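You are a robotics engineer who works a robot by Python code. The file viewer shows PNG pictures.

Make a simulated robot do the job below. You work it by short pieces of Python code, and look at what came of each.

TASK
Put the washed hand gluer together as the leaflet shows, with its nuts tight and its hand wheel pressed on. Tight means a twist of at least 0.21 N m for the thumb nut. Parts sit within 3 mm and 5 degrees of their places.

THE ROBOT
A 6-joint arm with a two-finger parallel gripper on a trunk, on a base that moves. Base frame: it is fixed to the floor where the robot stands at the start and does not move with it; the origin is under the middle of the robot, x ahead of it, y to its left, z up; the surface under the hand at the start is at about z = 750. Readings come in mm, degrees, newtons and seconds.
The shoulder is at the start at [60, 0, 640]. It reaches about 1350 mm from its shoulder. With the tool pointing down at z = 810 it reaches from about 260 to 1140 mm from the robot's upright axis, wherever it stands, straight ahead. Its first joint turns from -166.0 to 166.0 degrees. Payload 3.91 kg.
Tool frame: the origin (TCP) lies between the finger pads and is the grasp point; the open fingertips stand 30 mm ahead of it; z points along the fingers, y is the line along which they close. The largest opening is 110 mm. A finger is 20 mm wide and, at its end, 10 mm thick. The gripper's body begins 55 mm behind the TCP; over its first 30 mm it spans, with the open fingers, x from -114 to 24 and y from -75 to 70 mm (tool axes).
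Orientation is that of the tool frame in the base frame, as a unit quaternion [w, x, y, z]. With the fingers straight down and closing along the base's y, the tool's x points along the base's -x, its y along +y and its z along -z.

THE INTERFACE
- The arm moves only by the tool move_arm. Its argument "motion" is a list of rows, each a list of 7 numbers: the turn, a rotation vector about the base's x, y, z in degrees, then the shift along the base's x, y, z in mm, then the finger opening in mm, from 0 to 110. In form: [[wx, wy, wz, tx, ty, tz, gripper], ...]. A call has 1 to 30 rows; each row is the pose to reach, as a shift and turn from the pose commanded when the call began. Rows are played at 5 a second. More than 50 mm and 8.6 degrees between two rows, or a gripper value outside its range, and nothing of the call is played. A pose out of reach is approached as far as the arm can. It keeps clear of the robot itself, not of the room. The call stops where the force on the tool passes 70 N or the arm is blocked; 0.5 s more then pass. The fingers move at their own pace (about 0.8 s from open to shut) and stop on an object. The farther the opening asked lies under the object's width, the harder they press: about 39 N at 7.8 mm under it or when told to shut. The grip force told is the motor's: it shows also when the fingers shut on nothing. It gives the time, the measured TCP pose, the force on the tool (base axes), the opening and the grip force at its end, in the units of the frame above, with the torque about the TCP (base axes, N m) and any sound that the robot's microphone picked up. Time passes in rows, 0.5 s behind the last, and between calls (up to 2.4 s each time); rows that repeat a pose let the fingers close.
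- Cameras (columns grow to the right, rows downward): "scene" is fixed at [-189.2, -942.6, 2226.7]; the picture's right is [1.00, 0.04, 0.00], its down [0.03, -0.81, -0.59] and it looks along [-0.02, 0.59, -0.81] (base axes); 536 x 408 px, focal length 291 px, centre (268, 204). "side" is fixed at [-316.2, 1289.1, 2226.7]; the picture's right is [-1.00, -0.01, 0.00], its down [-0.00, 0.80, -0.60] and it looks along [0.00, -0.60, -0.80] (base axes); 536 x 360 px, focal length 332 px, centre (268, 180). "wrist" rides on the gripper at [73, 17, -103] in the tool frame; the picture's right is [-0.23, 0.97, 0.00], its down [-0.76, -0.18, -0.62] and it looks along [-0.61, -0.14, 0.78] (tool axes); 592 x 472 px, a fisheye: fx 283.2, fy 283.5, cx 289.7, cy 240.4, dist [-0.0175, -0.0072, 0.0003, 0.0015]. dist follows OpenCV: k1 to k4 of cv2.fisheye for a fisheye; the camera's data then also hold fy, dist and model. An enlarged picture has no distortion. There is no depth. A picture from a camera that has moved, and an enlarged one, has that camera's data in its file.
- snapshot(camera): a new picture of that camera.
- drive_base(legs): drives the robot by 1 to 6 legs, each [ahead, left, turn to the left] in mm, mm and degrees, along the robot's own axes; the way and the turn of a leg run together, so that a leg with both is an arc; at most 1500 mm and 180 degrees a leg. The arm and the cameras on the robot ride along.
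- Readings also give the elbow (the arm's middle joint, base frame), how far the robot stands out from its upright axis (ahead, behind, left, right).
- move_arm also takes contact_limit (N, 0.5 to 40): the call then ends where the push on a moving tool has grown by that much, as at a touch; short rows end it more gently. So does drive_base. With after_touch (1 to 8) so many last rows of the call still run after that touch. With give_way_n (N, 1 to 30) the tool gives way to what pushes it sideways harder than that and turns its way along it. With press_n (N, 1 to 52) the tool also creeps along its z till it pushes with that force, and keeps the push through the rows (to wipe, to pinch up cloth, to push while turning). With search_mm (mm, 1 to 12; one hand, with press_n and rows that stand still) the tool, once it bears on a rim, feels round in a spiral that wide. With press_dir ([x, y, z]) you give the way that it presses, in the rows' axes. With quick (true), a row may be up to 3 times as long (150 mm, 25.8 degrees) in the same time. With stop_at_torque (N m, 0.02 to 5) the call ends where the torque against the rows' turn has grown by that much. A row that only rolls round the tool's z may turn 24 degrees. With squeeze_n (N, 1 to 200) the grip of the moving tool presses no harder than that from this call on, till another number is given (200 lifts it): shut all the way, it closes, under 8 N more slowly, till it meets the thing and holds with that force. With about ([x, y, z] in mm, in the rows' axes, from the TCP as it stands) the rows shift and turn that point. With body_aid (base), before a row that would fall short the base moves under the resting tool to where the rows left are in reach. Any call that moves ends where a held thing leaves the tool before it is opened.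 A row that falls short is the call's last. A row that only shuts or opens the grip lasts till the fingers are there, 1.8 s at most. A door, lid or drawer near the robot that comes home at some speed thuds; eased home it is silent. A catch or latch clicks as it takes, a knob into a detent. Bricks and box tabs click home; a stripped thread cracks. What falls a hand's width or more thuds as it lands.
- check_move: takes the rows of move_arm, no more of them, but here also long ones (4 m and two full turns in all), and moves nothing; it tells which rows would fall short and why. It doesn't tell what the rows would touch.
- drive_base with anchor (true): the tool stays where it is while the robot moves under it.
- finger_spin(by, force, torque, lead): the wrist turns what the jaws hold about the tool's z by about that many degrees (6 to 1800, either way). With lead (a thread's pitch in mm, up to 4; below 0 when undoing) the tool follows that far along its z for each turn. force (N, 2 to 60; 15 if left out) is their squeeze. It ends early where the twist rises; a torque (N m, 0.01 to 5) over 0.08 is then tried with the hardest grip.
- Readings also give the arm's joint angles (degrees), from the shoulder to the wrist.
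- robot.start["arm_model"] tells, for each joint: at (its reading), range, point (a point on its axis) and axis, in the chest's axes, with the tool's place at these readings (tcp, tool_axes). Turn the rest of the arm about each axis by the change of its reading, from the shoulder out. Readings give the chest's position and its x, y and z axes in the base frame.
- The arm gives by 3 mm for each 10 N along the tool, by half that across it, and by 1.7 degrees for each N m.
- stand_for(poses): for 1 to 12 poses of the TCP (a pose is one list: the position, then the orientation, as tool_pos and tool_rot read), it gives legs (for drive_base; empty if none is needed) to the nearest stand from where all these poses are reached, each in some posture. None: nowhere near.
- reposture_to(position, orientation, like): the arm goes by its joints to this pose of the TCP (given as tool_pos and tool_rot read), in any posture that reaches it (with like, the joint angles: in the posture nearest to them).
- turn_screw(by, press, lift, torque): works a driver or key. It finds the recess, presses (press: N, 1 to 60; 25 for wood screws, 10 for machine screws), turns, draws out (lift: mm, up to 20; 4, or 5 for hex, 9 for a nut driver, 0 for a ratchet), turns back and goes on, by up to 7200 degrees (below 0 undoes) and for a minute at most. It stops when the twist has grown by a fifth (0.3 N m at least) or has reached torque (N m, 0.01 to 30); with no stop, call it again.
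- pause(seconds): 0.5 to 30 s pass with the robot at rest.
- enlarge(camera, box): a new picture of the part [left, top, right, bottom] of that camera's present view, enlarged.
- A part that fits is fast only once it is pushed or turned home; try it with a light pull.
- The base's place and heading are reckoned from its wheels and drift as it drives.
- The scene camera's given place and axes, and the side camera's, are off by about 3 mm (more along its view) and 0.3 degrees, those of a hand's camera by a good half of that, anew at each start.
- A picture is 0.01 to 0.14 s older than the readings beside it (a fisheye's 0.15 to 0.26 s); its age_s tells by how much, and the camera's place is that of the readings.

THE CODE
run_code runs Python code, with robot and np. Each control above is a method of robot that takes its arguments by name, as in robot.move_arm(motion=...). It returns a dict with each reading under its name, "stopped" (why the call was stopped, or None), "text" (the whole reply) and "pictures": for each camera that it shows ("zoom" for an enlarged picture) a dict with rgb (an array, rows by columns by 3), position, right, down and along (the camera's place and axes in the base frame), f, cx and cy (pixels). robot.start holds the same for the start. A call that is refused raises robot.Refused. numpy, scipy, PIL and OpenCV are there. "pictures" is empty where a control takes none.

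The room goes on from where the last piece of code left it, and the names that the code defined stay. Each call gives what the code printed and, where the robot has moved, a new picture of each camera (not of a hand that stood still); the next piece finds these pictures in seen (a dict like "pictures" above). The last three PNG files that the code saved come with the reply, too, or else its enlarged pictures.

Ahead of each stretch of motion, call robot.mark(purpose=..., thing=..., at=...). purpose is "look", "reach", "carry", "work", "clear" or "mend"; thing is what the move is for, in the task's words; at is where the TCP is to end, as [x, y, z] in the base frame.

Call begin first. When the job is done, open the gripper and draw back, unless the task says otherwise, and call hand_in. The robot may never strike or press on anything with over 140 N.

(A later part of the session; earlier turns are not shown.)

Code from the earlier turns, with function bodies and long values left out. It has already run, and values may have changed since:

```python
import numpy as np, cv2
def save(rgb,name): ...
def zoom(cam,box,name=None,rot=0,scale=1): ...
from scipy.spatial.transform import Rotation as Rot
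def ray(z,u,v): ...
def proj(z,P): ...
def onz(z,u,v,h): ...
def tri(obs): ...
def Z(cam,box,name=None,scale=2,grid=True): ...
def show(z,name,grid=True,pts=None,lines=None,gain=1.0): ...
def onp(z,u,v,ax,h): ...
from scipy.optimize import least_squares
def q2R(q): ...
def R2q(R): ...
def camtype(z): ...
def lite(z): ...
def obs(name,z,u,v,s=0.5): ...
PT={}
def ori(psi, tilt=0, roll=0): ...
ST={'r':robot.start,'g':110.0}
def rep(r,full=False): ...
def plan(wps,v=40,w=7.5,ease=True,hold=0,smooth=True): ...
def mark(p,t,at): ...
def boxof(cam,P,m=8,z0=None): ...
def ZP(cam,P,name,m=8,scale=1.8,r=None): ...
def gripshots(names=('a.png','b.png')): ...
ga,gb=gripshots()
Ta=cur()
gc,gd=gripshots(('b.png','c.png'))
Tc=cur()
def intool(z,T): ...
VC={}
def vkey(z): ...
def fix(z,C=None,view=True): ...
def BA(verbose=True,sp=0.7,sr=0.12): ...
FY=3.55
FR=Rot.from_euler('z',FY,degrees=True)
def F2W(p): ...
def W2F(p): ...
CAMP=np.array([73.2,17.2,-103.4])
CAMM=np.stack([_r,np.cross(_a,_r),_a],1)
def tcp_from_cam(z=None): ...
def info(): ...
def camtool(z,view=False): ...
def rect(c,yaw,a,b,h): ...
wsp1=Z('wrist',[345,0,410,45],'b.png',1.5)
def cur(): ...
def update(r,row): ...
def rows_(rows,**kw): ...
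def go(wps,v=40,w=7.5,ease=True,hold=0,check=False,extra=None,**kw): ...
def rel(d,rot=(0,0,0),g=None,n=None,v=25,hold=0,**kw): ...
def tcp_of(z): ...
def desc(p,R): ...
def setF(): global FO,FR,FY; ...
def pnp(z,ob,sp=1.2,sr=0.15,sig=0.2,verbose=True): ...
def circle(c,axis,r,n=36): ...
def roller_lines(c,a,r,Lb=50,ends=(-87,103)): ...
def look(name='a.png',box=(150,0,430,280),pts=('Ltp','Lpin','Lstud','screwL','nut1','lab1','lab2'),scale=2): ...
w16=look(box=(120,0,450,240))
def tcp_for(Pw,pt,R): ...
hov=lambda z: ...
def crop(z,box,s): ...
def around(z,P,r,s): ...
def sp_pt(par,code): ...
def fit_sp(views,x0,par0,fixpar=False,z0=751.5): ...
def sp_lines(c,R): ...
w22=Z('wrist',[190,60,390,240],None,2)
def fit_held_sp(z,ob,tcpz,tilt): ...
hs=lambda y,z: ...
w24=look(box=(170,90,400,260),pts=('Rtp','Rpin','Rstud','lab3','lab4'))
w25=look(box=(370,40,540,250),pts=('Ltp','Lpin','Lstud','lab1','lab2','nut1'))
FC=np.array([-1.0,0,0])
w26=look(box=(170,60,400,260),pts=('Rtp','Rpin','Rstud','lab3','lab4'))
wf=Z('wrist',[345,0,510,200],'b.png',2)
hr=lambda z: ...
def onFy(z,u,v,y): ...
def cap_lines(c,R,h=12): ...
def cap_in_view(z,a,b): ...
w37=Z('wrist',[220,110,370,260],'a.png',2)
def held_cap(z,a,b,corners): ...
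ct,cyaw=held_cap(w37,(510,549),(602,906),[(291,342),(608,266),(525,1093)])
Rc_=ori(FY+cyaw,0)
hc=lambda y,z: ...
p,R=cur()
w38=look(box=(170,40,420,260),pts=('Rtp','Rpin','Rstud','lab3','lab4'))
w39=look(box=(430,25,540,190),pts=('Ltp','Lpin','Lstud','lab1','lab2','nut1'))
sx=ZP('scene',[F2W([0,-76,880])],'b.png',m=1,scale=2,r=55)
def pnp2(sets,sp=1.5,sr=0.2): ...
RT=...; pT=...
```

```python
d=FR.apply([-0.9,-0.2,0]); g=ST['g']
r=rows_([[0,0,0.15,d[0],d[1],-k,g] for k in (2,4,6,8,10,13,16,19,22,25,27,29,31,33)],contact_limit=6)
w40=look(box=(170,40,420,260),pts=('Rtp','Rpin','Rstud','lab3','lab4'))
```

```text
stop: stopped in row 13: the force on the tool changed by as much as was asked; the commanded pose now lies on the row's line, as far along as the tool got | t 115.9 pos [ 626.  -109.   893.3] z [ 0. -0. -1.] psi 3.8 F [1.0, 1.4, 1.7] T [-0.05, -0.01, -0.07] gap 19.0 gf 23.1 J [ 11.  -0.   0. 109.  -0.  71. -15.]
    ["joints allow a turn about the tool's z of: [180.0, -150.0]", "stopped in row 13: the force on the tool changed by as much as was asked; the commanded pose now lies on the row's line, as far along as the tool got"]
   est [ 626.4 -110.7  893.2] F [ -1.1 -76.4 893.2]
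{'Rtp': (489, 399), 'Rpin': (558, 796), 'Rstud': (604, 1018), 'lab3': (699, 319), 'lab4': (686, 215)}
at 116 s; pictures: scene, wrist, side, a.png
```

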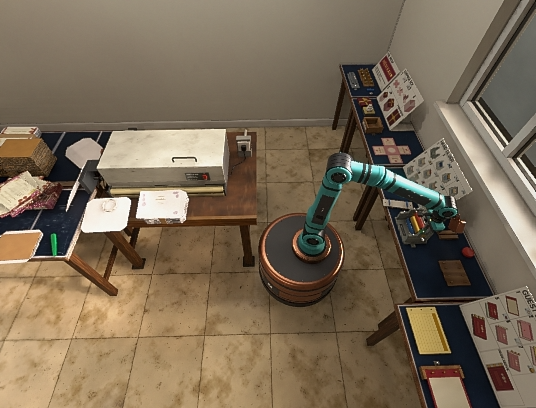

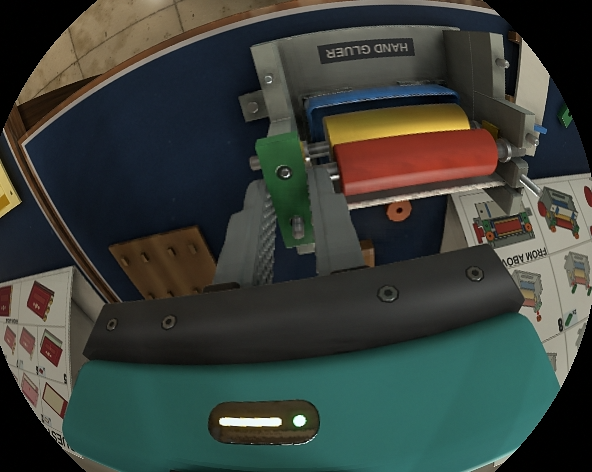

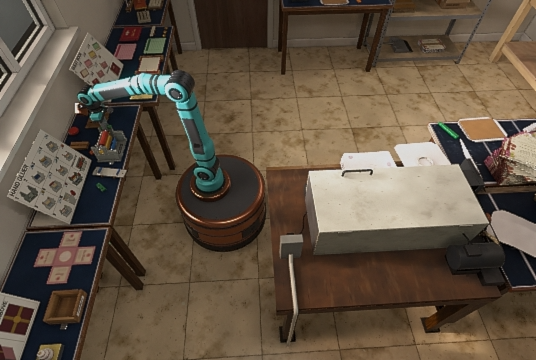

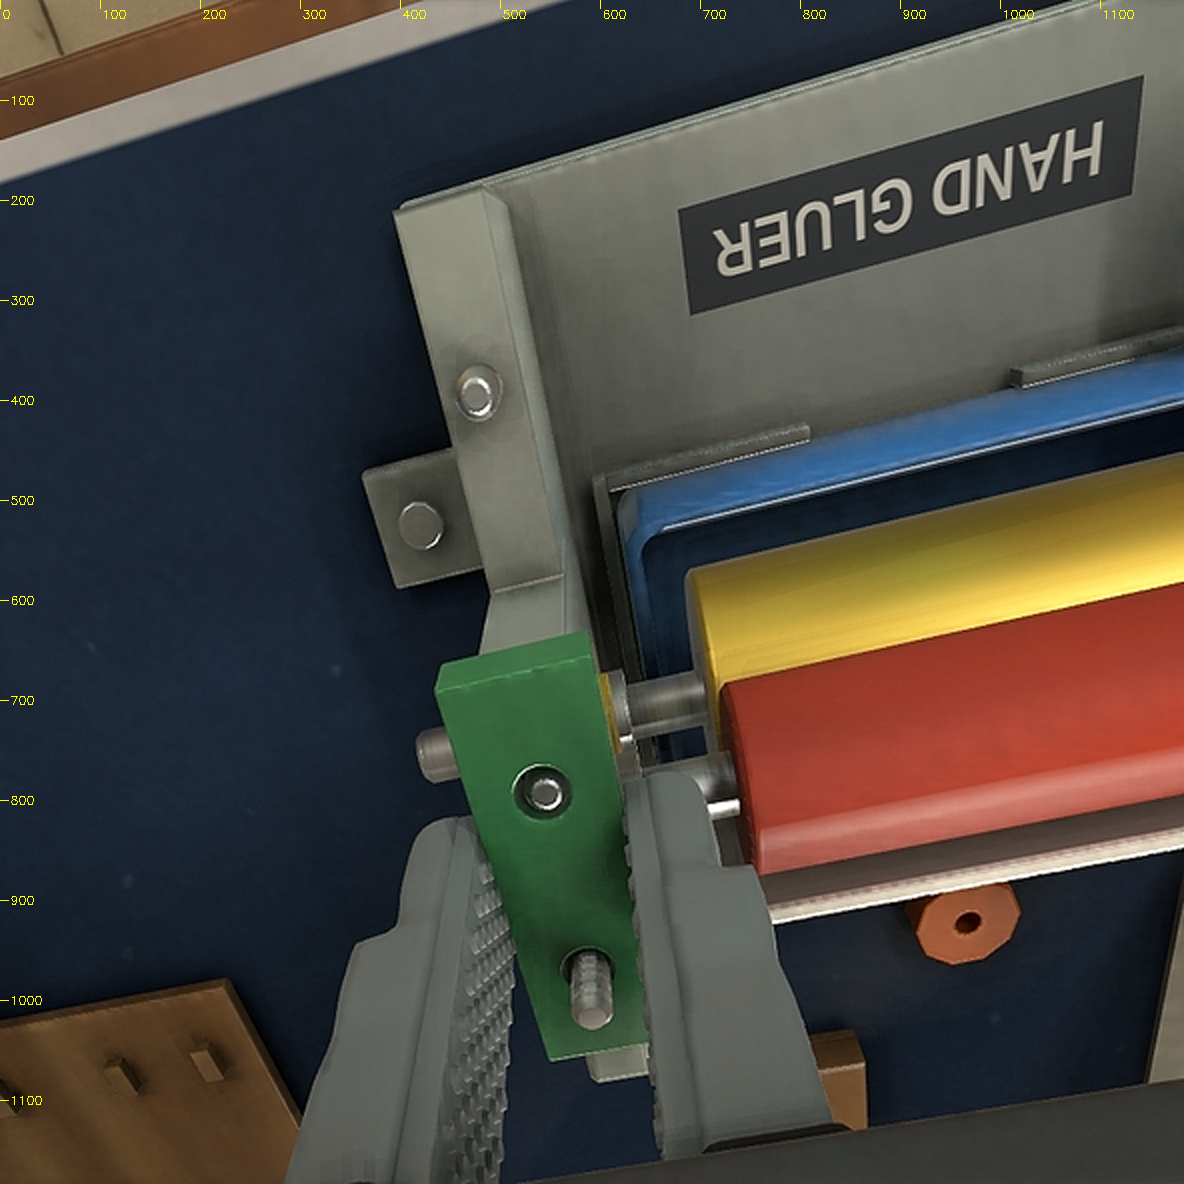

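```python
mark('clear','green cap 1',[627,-108,925])
rows_([[0,0,0,0,0,0,30],[0,0,0,0,0,0,30],[0,0,0,0,0,14,30],[0,0,0,0,2,32,32]])
wb=look('b.png',box=(170,40,420,260),pts=('Rtp','Rpin','Rstud'))
obs('cap1a',wf,476,877,0.3); obs('cap1b',wf,405,955,0.3)
ca=tri([(fix(wf),476,877),(fix(w25),997,687),(fix(w39),1042,664)])[0]; cb=tri([(fix(wf),405,955),(fix(w25),901,772),(fix(w39),905,774)])[0]
cc=(ca+cb)/2; dd=cb-ca; cy=np.degrees(np.arctan2(dd[1],dd[0])); print(cc,cy)
gc_=np.array([cc[0],cc[1],783.])
mark('reach','green cap 2',gc_)
go([((612,90,930),ori(-18),36),(gc_+[2,-18,95],ori(cy+2),36),(gc_+[0,0,55],ori(cy),36),(gc_+[0,0,25],None,36)],v=[42,38,22,15])
w41=Z('wrist',[200,90,390,260],'a.png',2)
```

```text
stop: None | t 117.7 pos [ 625.6 -108.6  926.1] z [-0. -0. -1.] psi 3.7 F [0.5, 0.7, 0.6] T [0.01, 0.0, -0.01] gap 31.9 gf 0.1 J [ 11.  -1.   0. 106.  -0.  74. -15.]
    ["joints allow a turn about the tool's z of: [180.0, -150.0]"]
   meas-est [0.4 0.1 0.4] [-0.01  0.06 -0.07]
   est [ 626.6 -108.7  925.4] F [ -0.8 -74.4 925.4]
{'Rtp': (476, 370), 'Rpin': (534, 704), 'Rstud': (575, 898)}
[593.17 238.37 762.17] -41.429082083092396
stop: None | t 121.4 pos [593.7 239.2 807.6] z [ 0. -0. -1.] psi -41.7 F [-1.1, -0.8, 0.3] T [0.01, -0.01, 0.01] gap 36.0 gf 0.1 J [-24.   3.   0. 115.  -0.  62.  66.]
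    ["joints allow a turn about the tool's z of: [100.0, -230.0]"]
   meas-est [ 0.5  0.2 -0.5] [-0.11 -0.03 -0.21]
   est [593.3 238.4 807.8] F [-12.4 274.1 807.8]
at 121 s; pictures: scene, wrist, side, b.png, a.png
```

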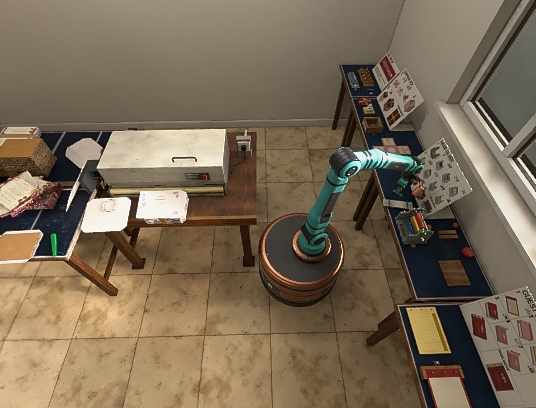

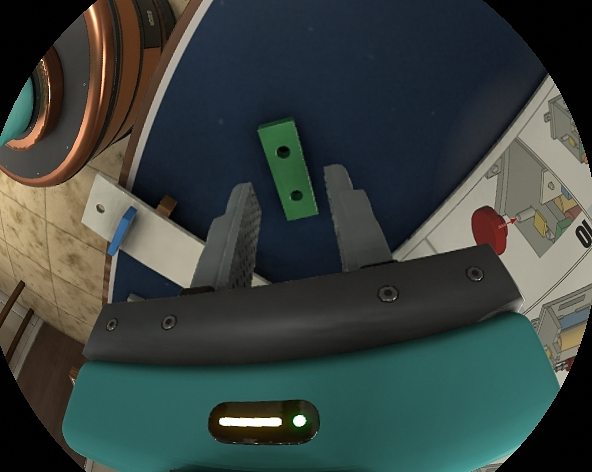

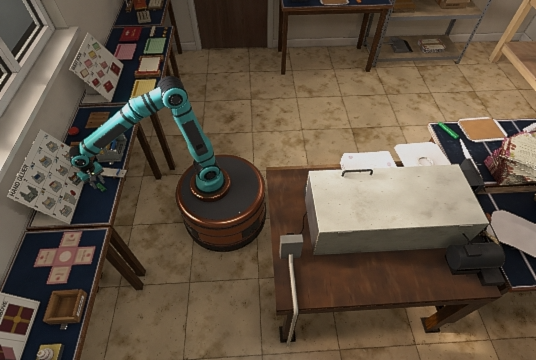

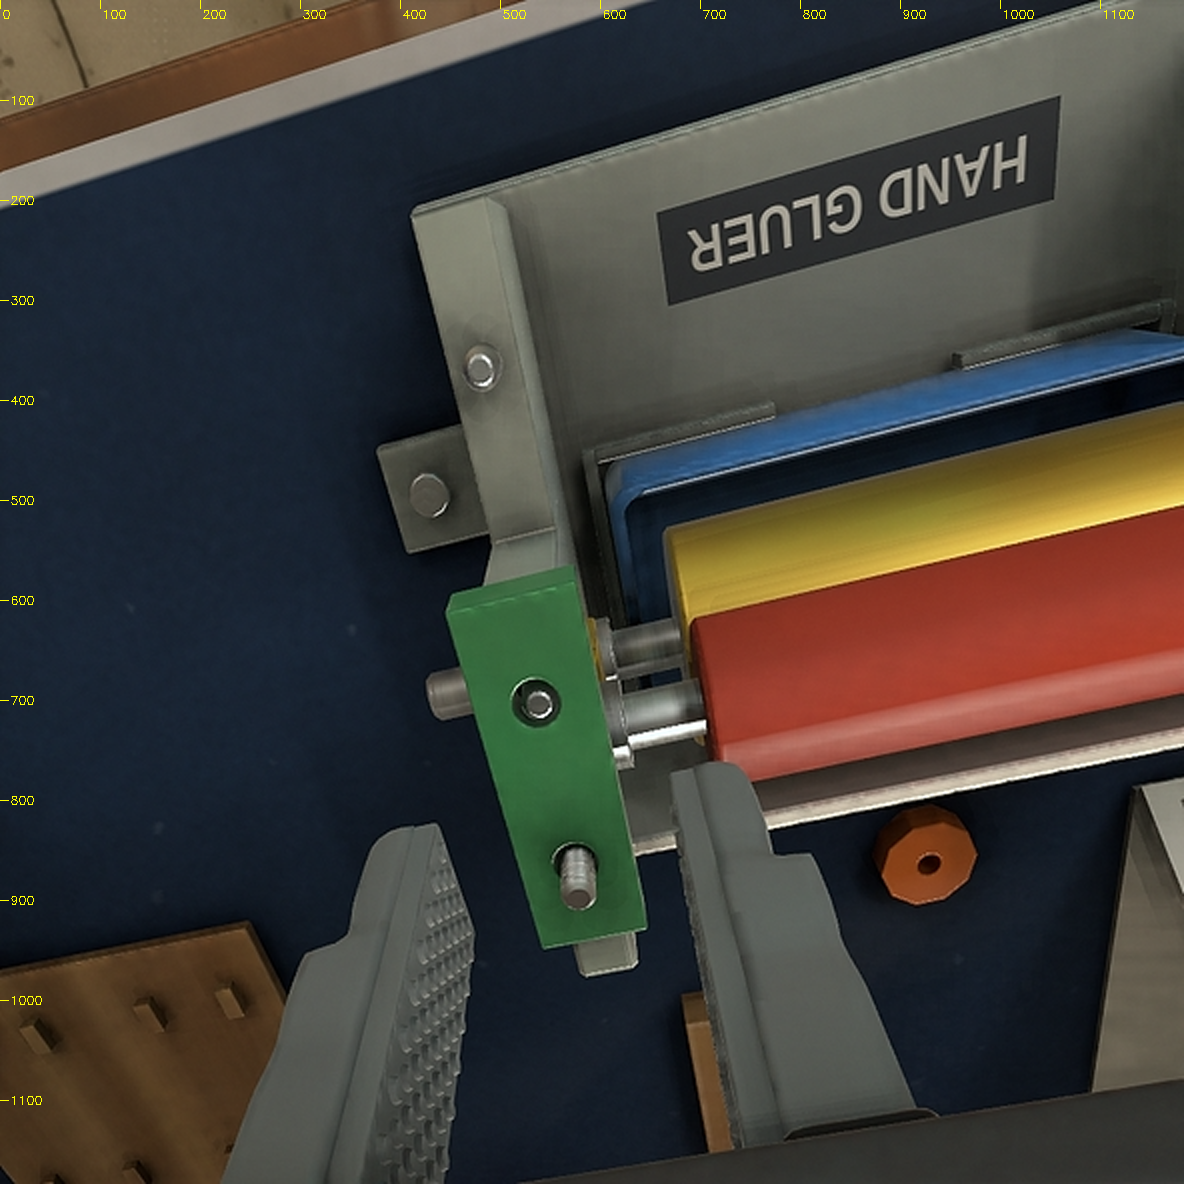

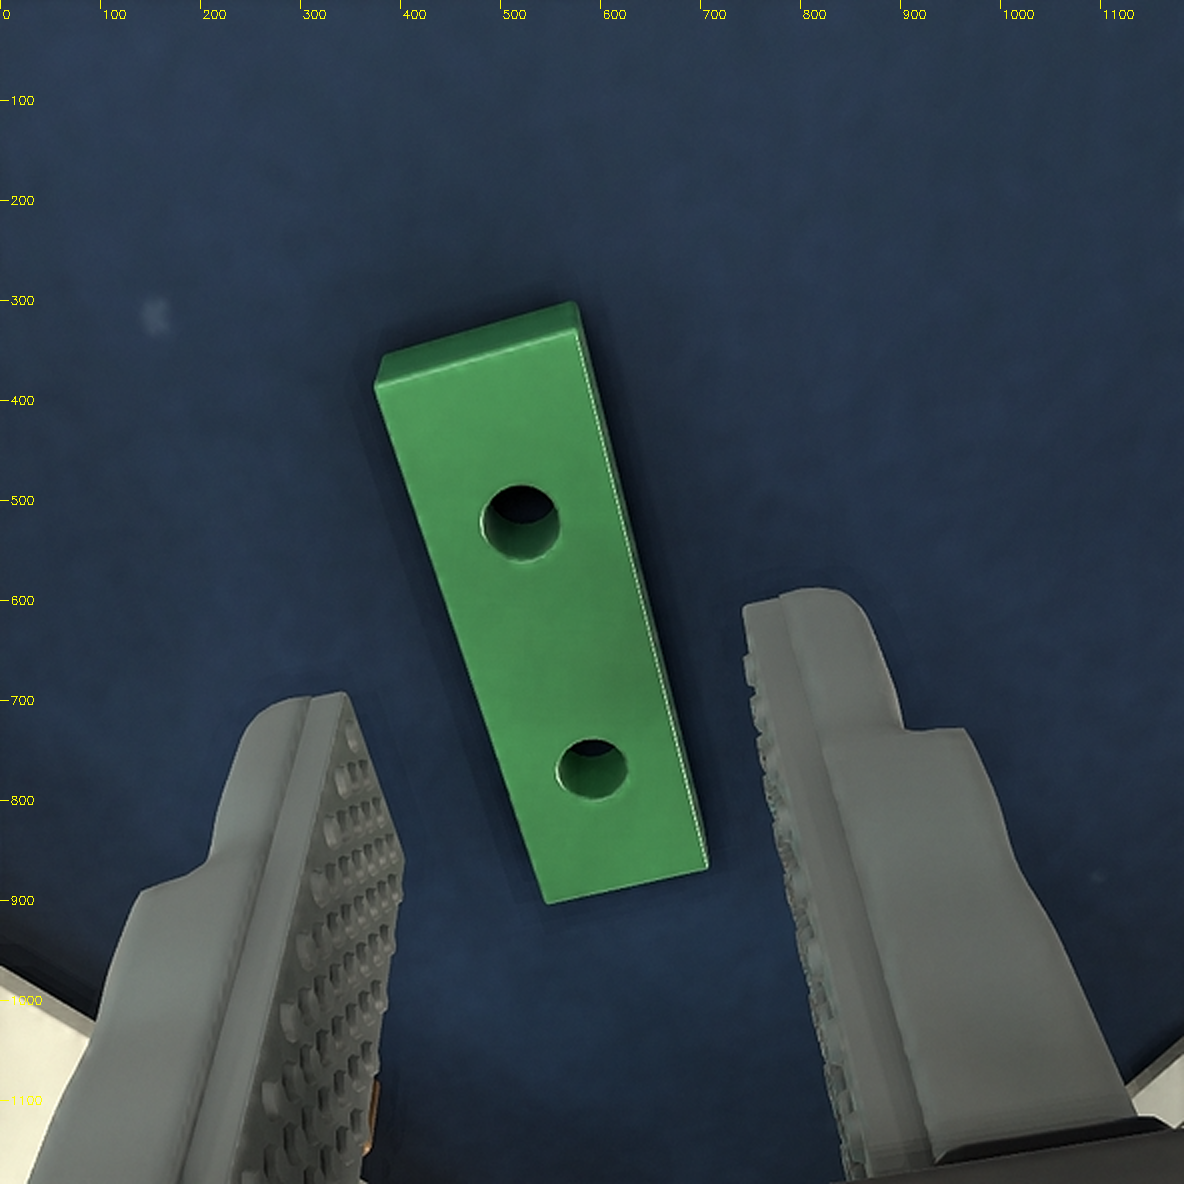

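```python
c,dy,pT,RT=cap_in_view(w41,(520,523),(592,769))
d=np.array([c[0],c[1],c[2]+21.5])-(pT+RT.apply(FC)); print(d,dy)
d[2]=-24.3
rows_([[0,0,dy/2,d[0]/2,d[1]/2,-12,33],[0,0,dy,*d,29],[0,0,dy,*d,28],[0,0,dy,*d,8],[0,0,dy,*d,8]],squeeze_n=28)
w42=Z('wrist',[220,110,370,260],'a.png',2)
```

```text
top z by scale 760.9662246157784 centre [592.94 238.47 760.97] yaw -39.414705569002564 psi -41.58283390551864 tcp [593.62 238.01 807.38]
[ -1.43   1.12 -24.91] 2.1681283365160766
stop: None | t 124.2 pos [592.3 239.  784.5] z [-0. -0. -1.] psi -39.4 F [0.3, 0.0, 0.8] T [-0.09, -0.02, -0.03] gap 18.9 gf 23.5 J [-24.   4.   0. 117.   0.  60.  64.]
    ['mean force: [-0.12, 0.4, 0.37]', "joints allow a turn about the tool's z of: [100.0, -230.0]"]
   meas-est [ 0.4 -0.7  0.8] [ 0.02  0.04 -0.01]
   est [592.  239.4 783.7] F [-13.7 275.1 783.7]
at 124 s; pictures: scene, wrist, side, a.png
```

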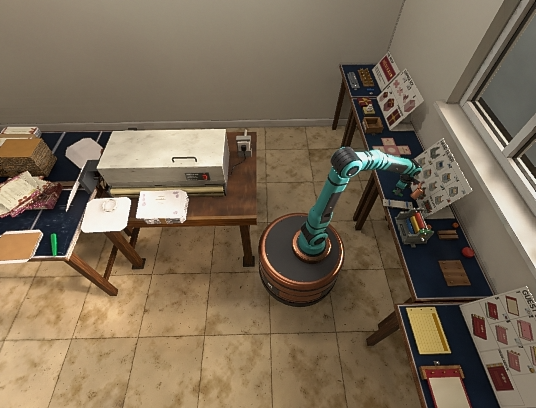

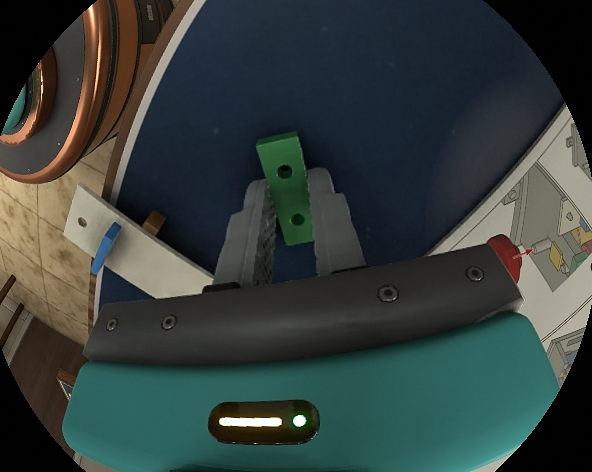

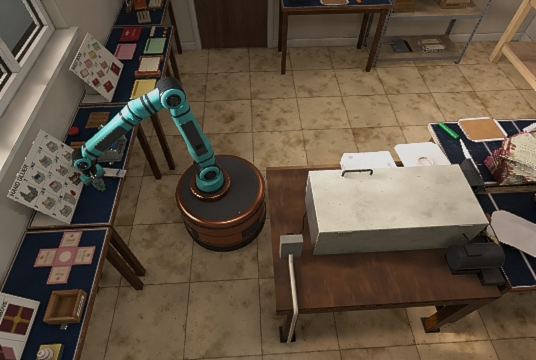

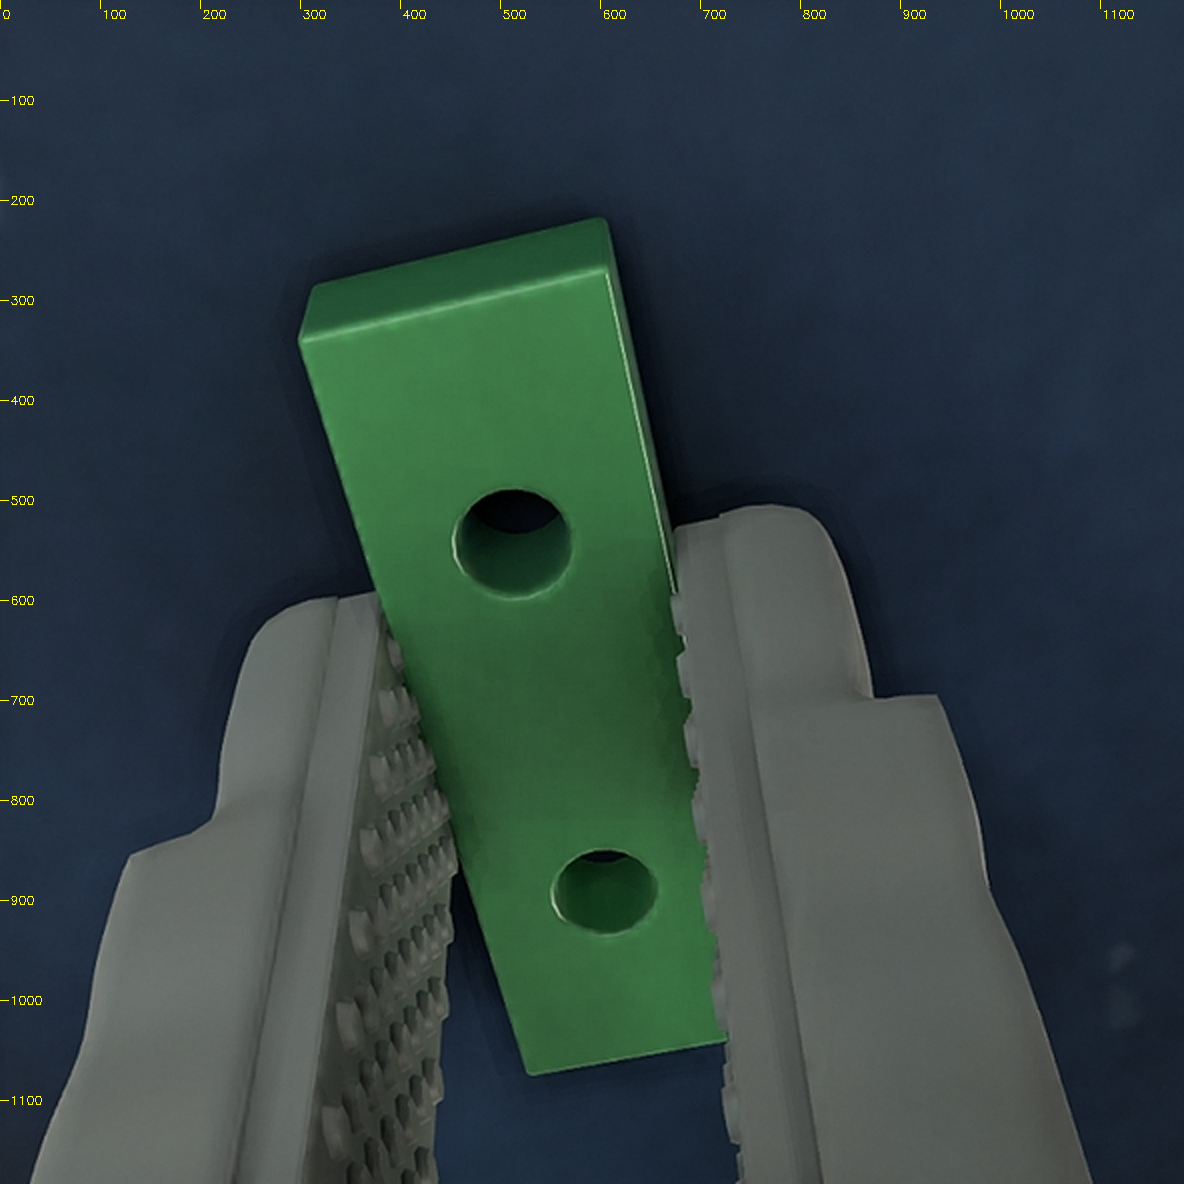

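```python
ct,cyaw=held_cap(w42,(513,543),(604,892),[(299,341),(608,269),(529,1075)])
Rc_=ori(FY+cyaw,0)
mark('carry','green cap 2',hc(76,862))
p,R=cur()
go([(p+[0,0,40],None,None),((598,185,890),ori(-22),None),((610,90,933),ori(-2),None),(hc(76,903)+[0,6,0],Rc_,None),(hc(76,897),None,None),(hc(76,888.5),None,None)],v=[25,38,38,22,8,6])
w43=look(box=(150,30,440,260),pts=('Ltp','lab1','lab2','screwL','ftL'))
w44=look('b.png',box=(70,100,200,260),pts=('Rtp','Rpin','Rstud'))
```

```text
cap top centre in tool [-0.7   0.37 23.   -0.12  0.01] cost 0.6582982689814426
stop: None | t 127.5 pos [617.   43.1 922. ] z [-0.  0. -1.] psi 3.3 F [-0.9, 0.2, 0.4] T [0.03, 0.0, -0.01] gap 18.9 gf 23.3 J [ -4.  -3.   0. 109.   0.  74.   1.]
    ["joints allow a turn about the tool's z of: [170.0, -170.0]"]
   meas-est [0.3 1.8 0.8] [ 0.26  0.12 -0.07]
   est [617.4  41.5 921.7] F [ -0.6  76.  921.7]
{'Ltp': (491, 466), 'lab1': (367, 417), 'lab2': (388, 485), 'screwL': (621, 521), 'ftL': (862, 694)}
{'Rtp': (334, 438), 'Rpin': (412, 870), 'Rstud': (522, 1109)}
at 128 s; pictures: scene, wrist, side, a.png, b.png
```

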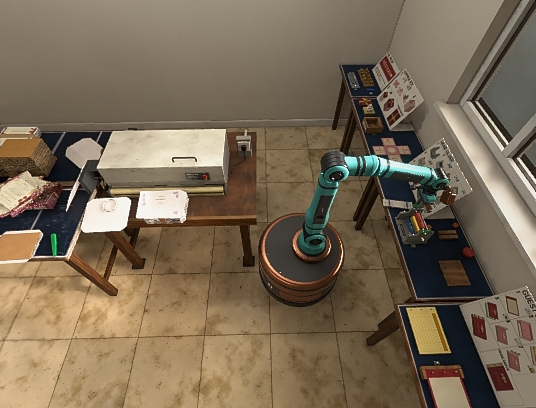

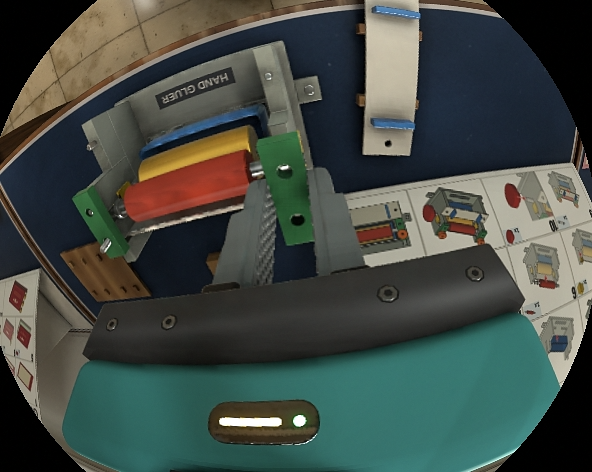

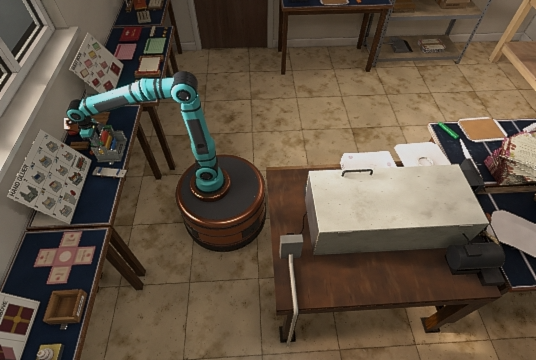

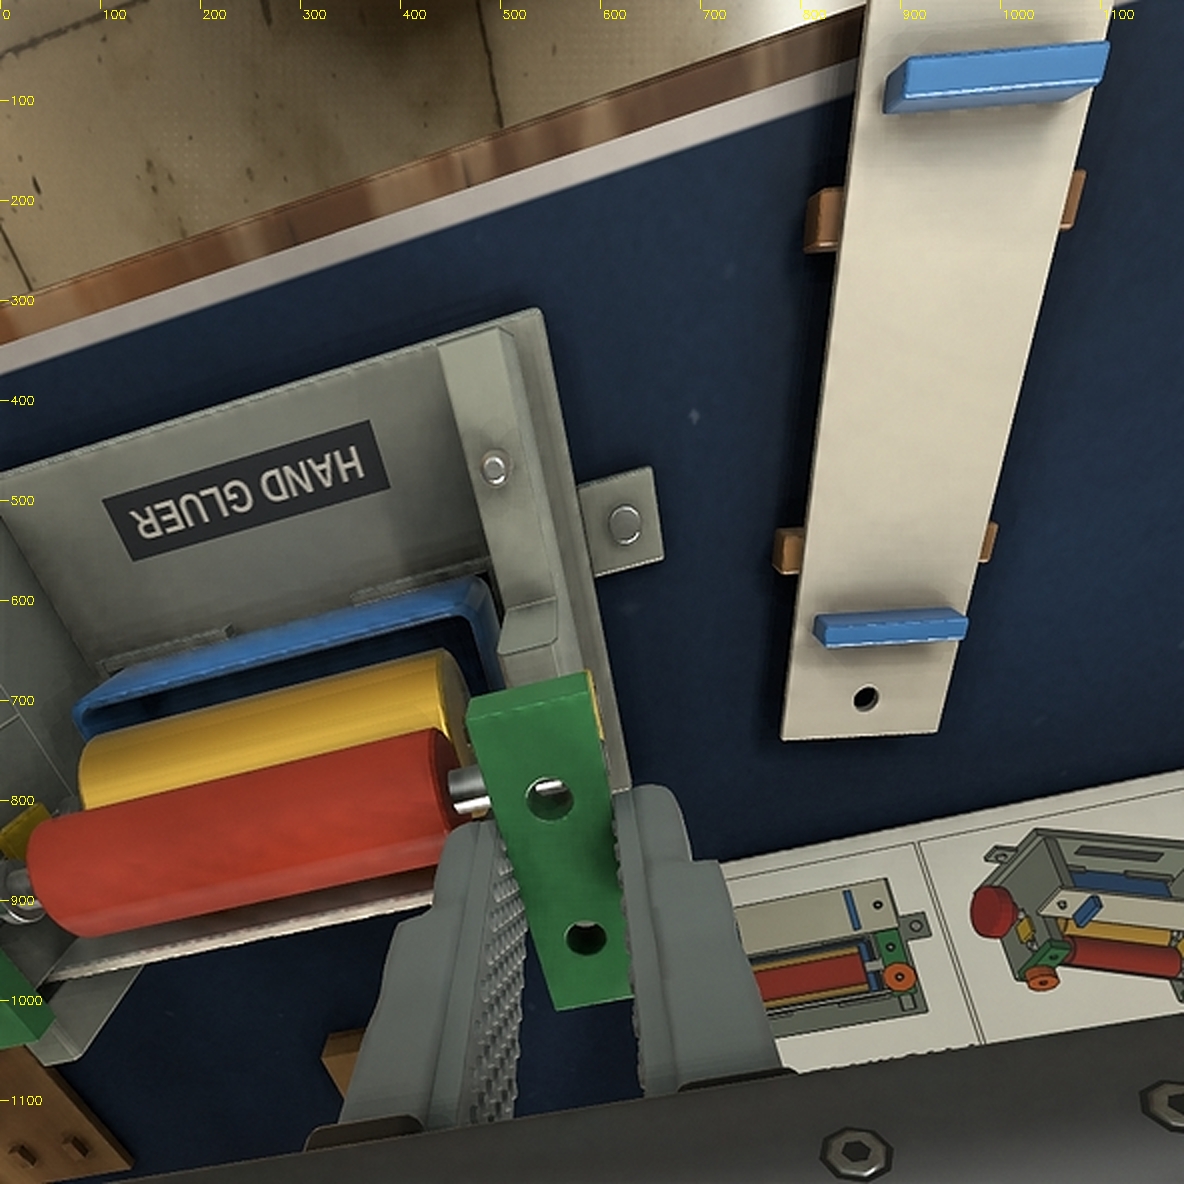

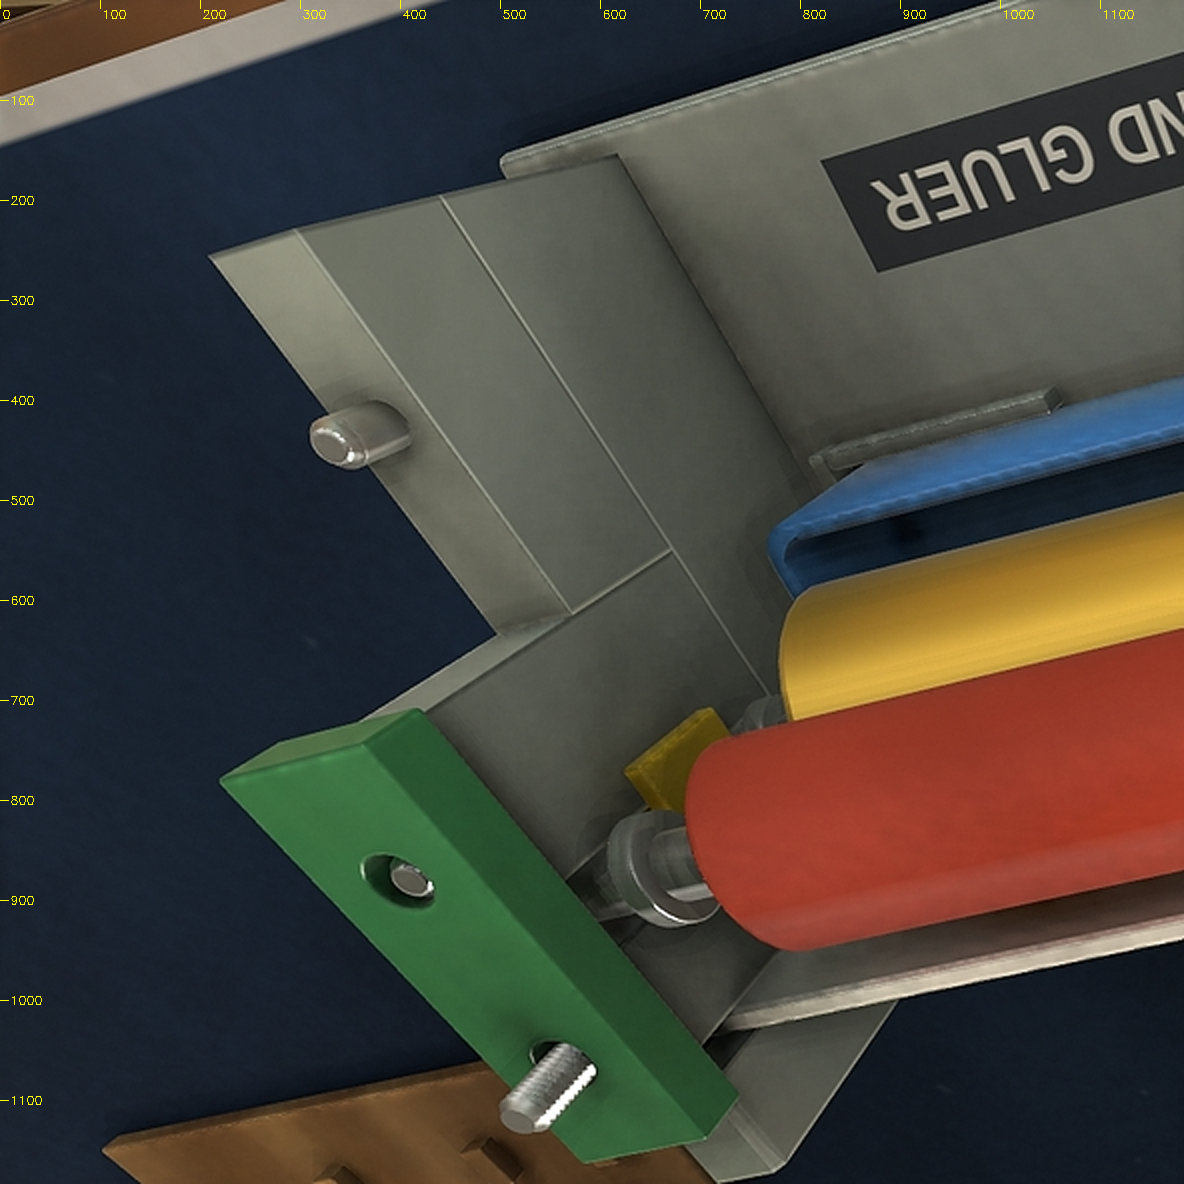

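```python
pT,RT=pnp2([(w43,{'Ltp':(494,469),'lab1':(370,420),'lab2':(390,488),'lab3':(134,561),'lab4':(102,499),'screwL':(625,524),'ftL':(866,697)},0.2),(w44,{'Rtp':(332,446),'Rpin':(410,880),'Rstud':(519,1120),'lab3':(878,272),'lab4':(820,160)},0.3)])
hl=[W2F(pT+RT.apply(ct+[s*14.58,0,10])) for s in (1,-1)]; print(hl)
b=(hl[0]+hl[1])/2; e=W2F(cur()[0])-W2F(pT); print('est-pnp',e)
d=FR.apply([-b[0]-0.3*e[0],76-b[1]-0.6*e[1],0]); g=ST['g']; print(d)
rz=-np.degrees((hl[1][1]-hl[0][1])/29.15)
if np.linalg.norm(d)<4:
    r=rows_([[0,0,rz,d[0],d[1],-k,g] for k in (2,4,6,8,10,13,16,19,22,25,27,29,31)],contact_limit=6)
    w45=look(box=(170,40,420,260),pts=('Ltp','Lpin','Lstud'))
```

```text
res/sig [0.4 1.1 1.  1.8 1.6 0.3 1.3 1.5 1.1 1.6 0.4 0.6] corr [-0.45 -1.3   0.99  0.   -0.07 -0.09] 
   W [617.8  42.1 921. ] F [ -0.2  76.6 921. ] zF(deg) [-0.12  0.2 ] psiF -0.14
[array([-14.12,  77.16, 888.04]), array([ 15.04,  77.09, 887.98])]
est-pnp [-0.44 -0.66  0.65]
[-0.28 -0.75  0.  ]
stop: stopped in row 13: the force on the tool changed by as much as was asked; the commanded pose now lies on the row's line, as far along as the tool got | t 130.6 pos [616.2  42.2 895.8] z [ 0.  0. -1.] psi 3.9 F [-0.1, 0.0, 1.7] T [-0.02, -0.02, 0.0] gap 18.9 gf 23.0 J [ -4.  -2.   0. 111.   0.  71.   0.]
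    ["joints allow a turn about the tool's z of: [170.0, -170.0]", "stopped in row 13: the force on the tool changed by as much as was asked; the commanded pose now lies on the row's line, as far along as the tool got"]
   est [616.7  42.1 896.5] F [ -1.3  76.6 896.5]
{'Ltp': (469, 400), 'Lpin': (539, 786), 'Lstud': (585, 1004)}
at 131 s; pictures: scene, wrist, side, a.png
```

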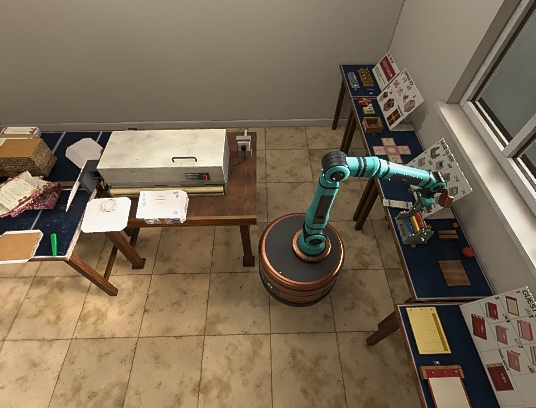

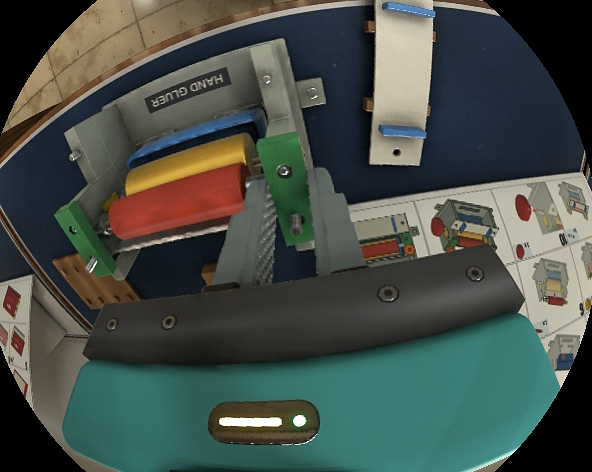

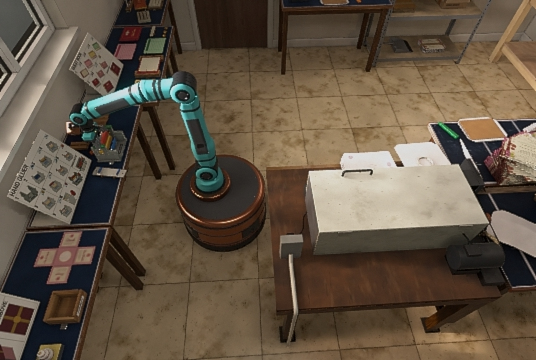

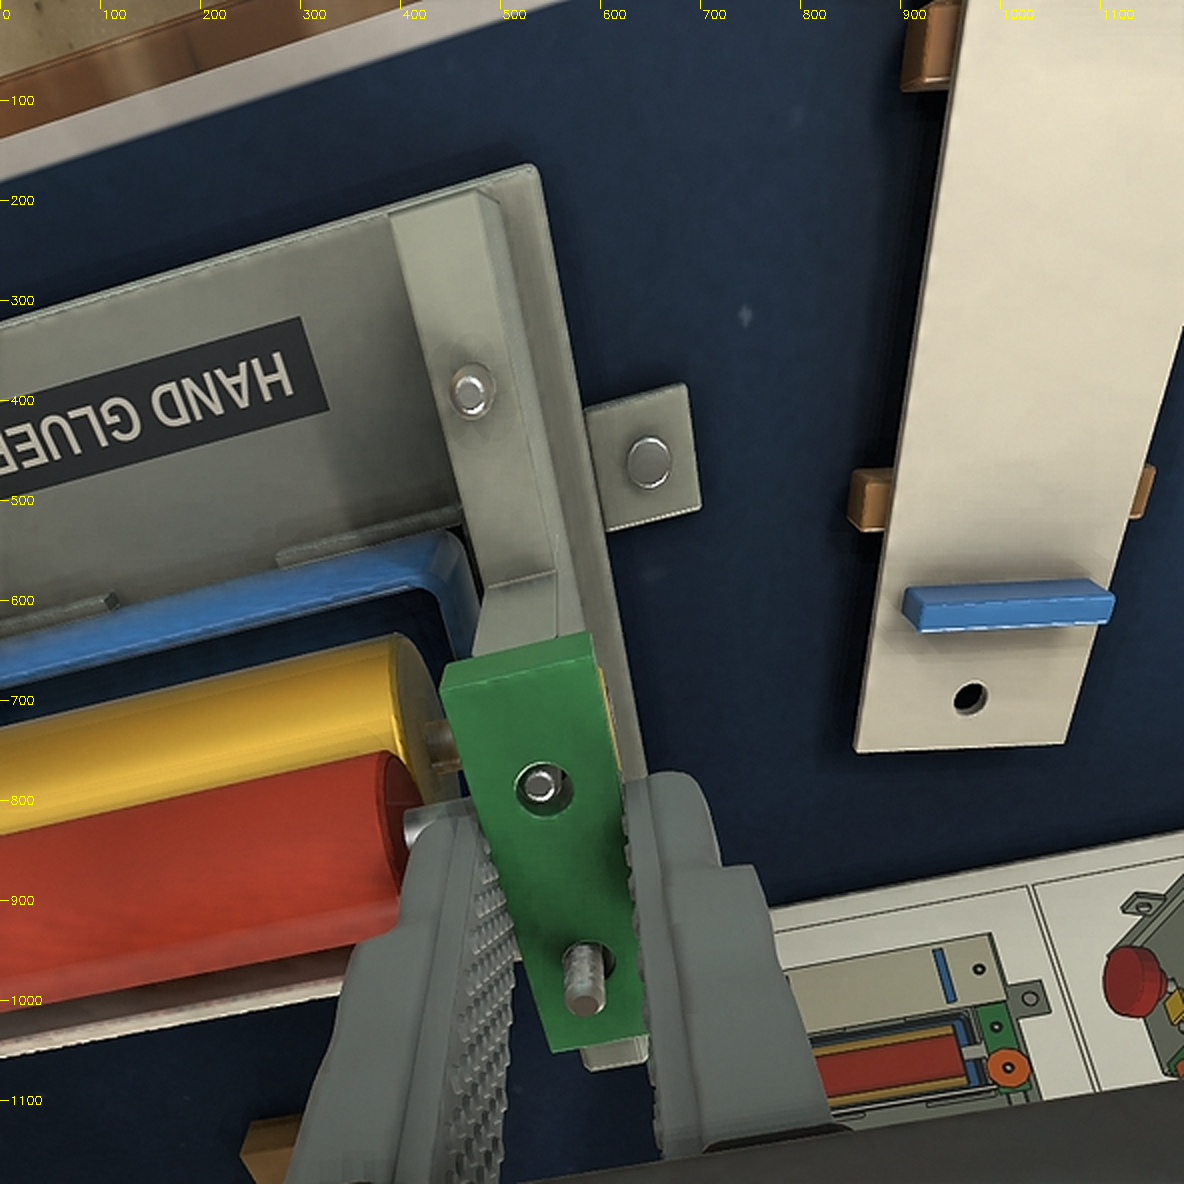

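```python
Tn=tcp_from_cam(); gn=gripshots(('x.png','y.png')); Tg=tcp_of(w22)
def boxl(c,h,R=Rot.identity()):
    s=np.array([[x,y,z] for x in (-1,1) for y in (-1,1) for z in (-1,1)],float); P=np.array(c)+R.apply(s*h)
    return [[P[i],P[j]] for i in range(8) for j in range(i+1,8) if np.abs(s[i]-s[j]).sum()==2]
def model(hc_=(-90,0,-95),hh=(20,35,33),ang=20):
    L=boxl(hc_,hh,Rot.from_euler('y',ang,degrees=True))+boxl((0,0,-78),(24,57,23))+boxl(CAMP-CAMM[:,2]*11,(11,11,11),Rot.from_matrix(CAMM))
    return L
def ov(z,Tt,name,L): show(fix(z),name,lines=[[Tt[0]+Tt[1].apply(p) for p in l] for l in L])
L=model()
ov(ga,Ta,'a.png',L); ov(gc,Tc,'b.png',L); ov(gn[1],Tn,'c.png',L)
```

```text
at 131 s; pictures: a.png, b.png, c.png
```

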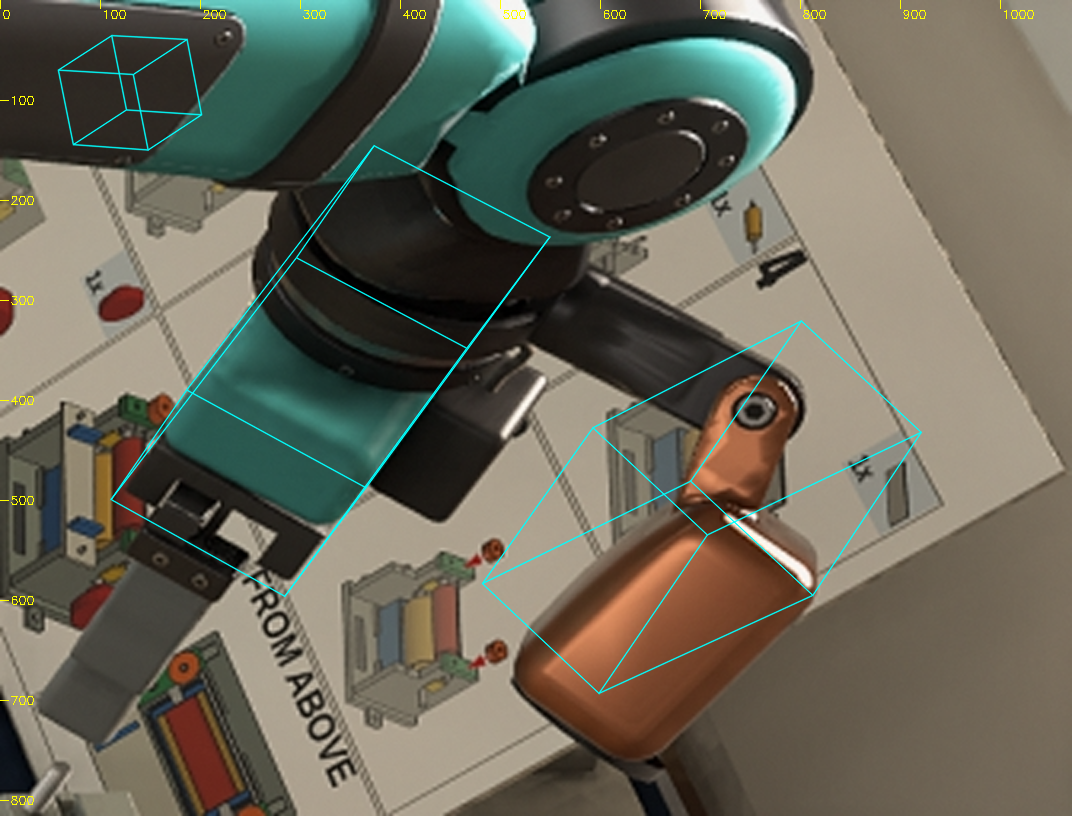

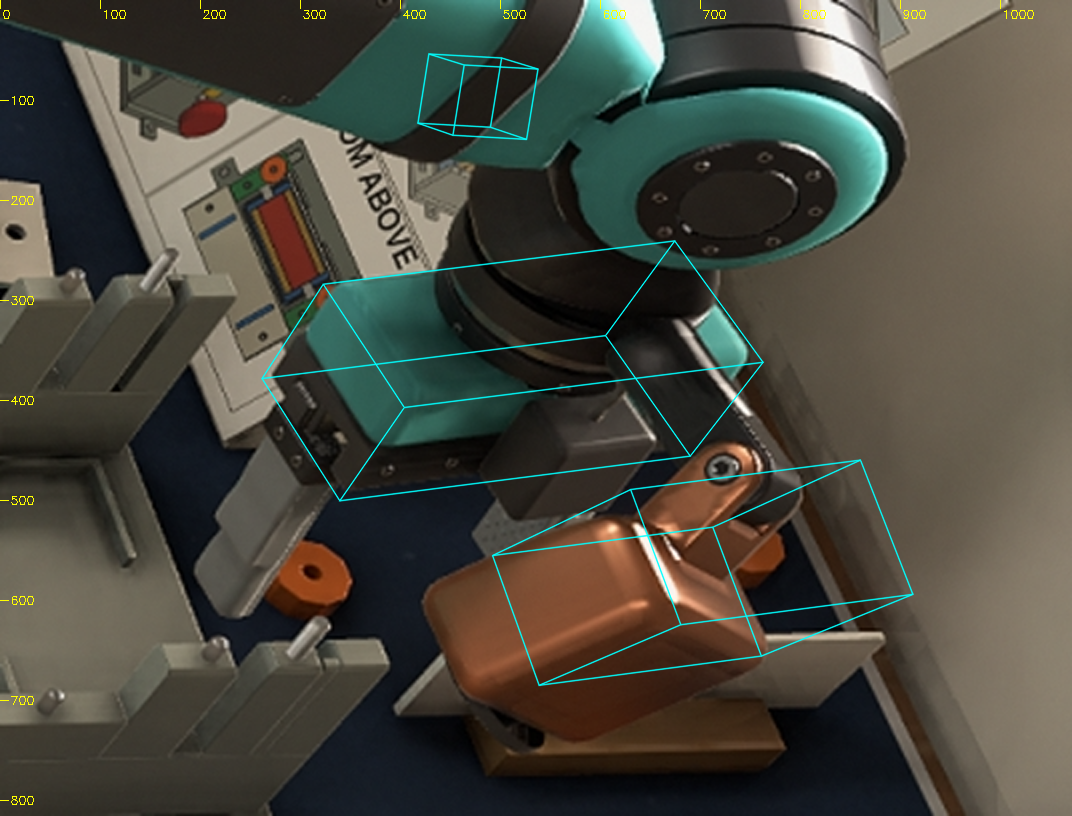

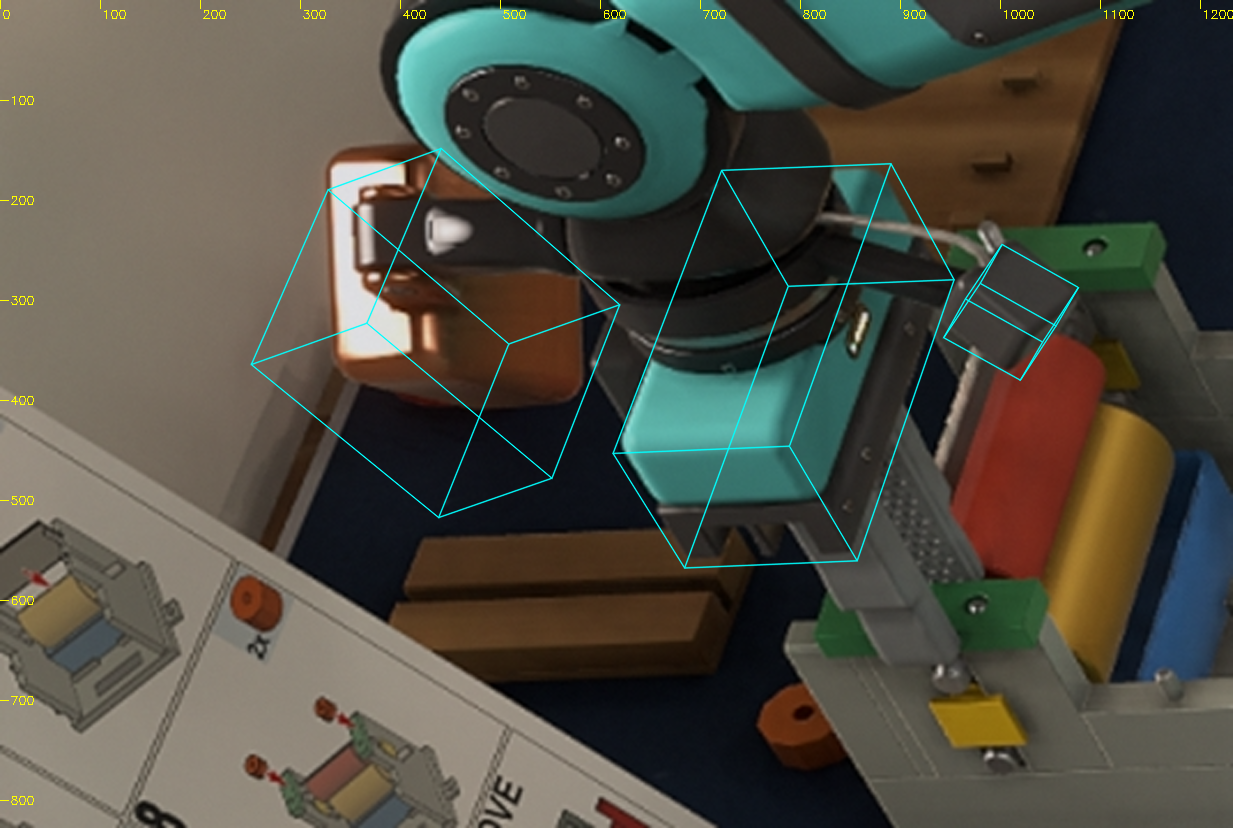

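```python
zs=ZP('wrist',[PT['Lstud']-[0,0,5]],'a.png',m=3,r=8,scale=1.6)
zs2=ZP('wrist',[PT['Rstud']-[0,0,5]],'b.png',m=3,r=8,scale=1.6)
for z,n in ((zs,'Lstud'),(zs2,'Rstud')): print([proj(fix(z),PT[n]-[0,0,k]).round(0) for k in (0,5,10)])
kn=around(w16,PT['nut1'],90,5); show(kn,'c.png')
```

```text
[array([479., 549.]), array([476., 476.]), array([473., 408.])]
[array([408., 545.]), array([479., 468.]), array([547., 394.])]
at 131 s; pictures: a.png, b.png, c.png
```

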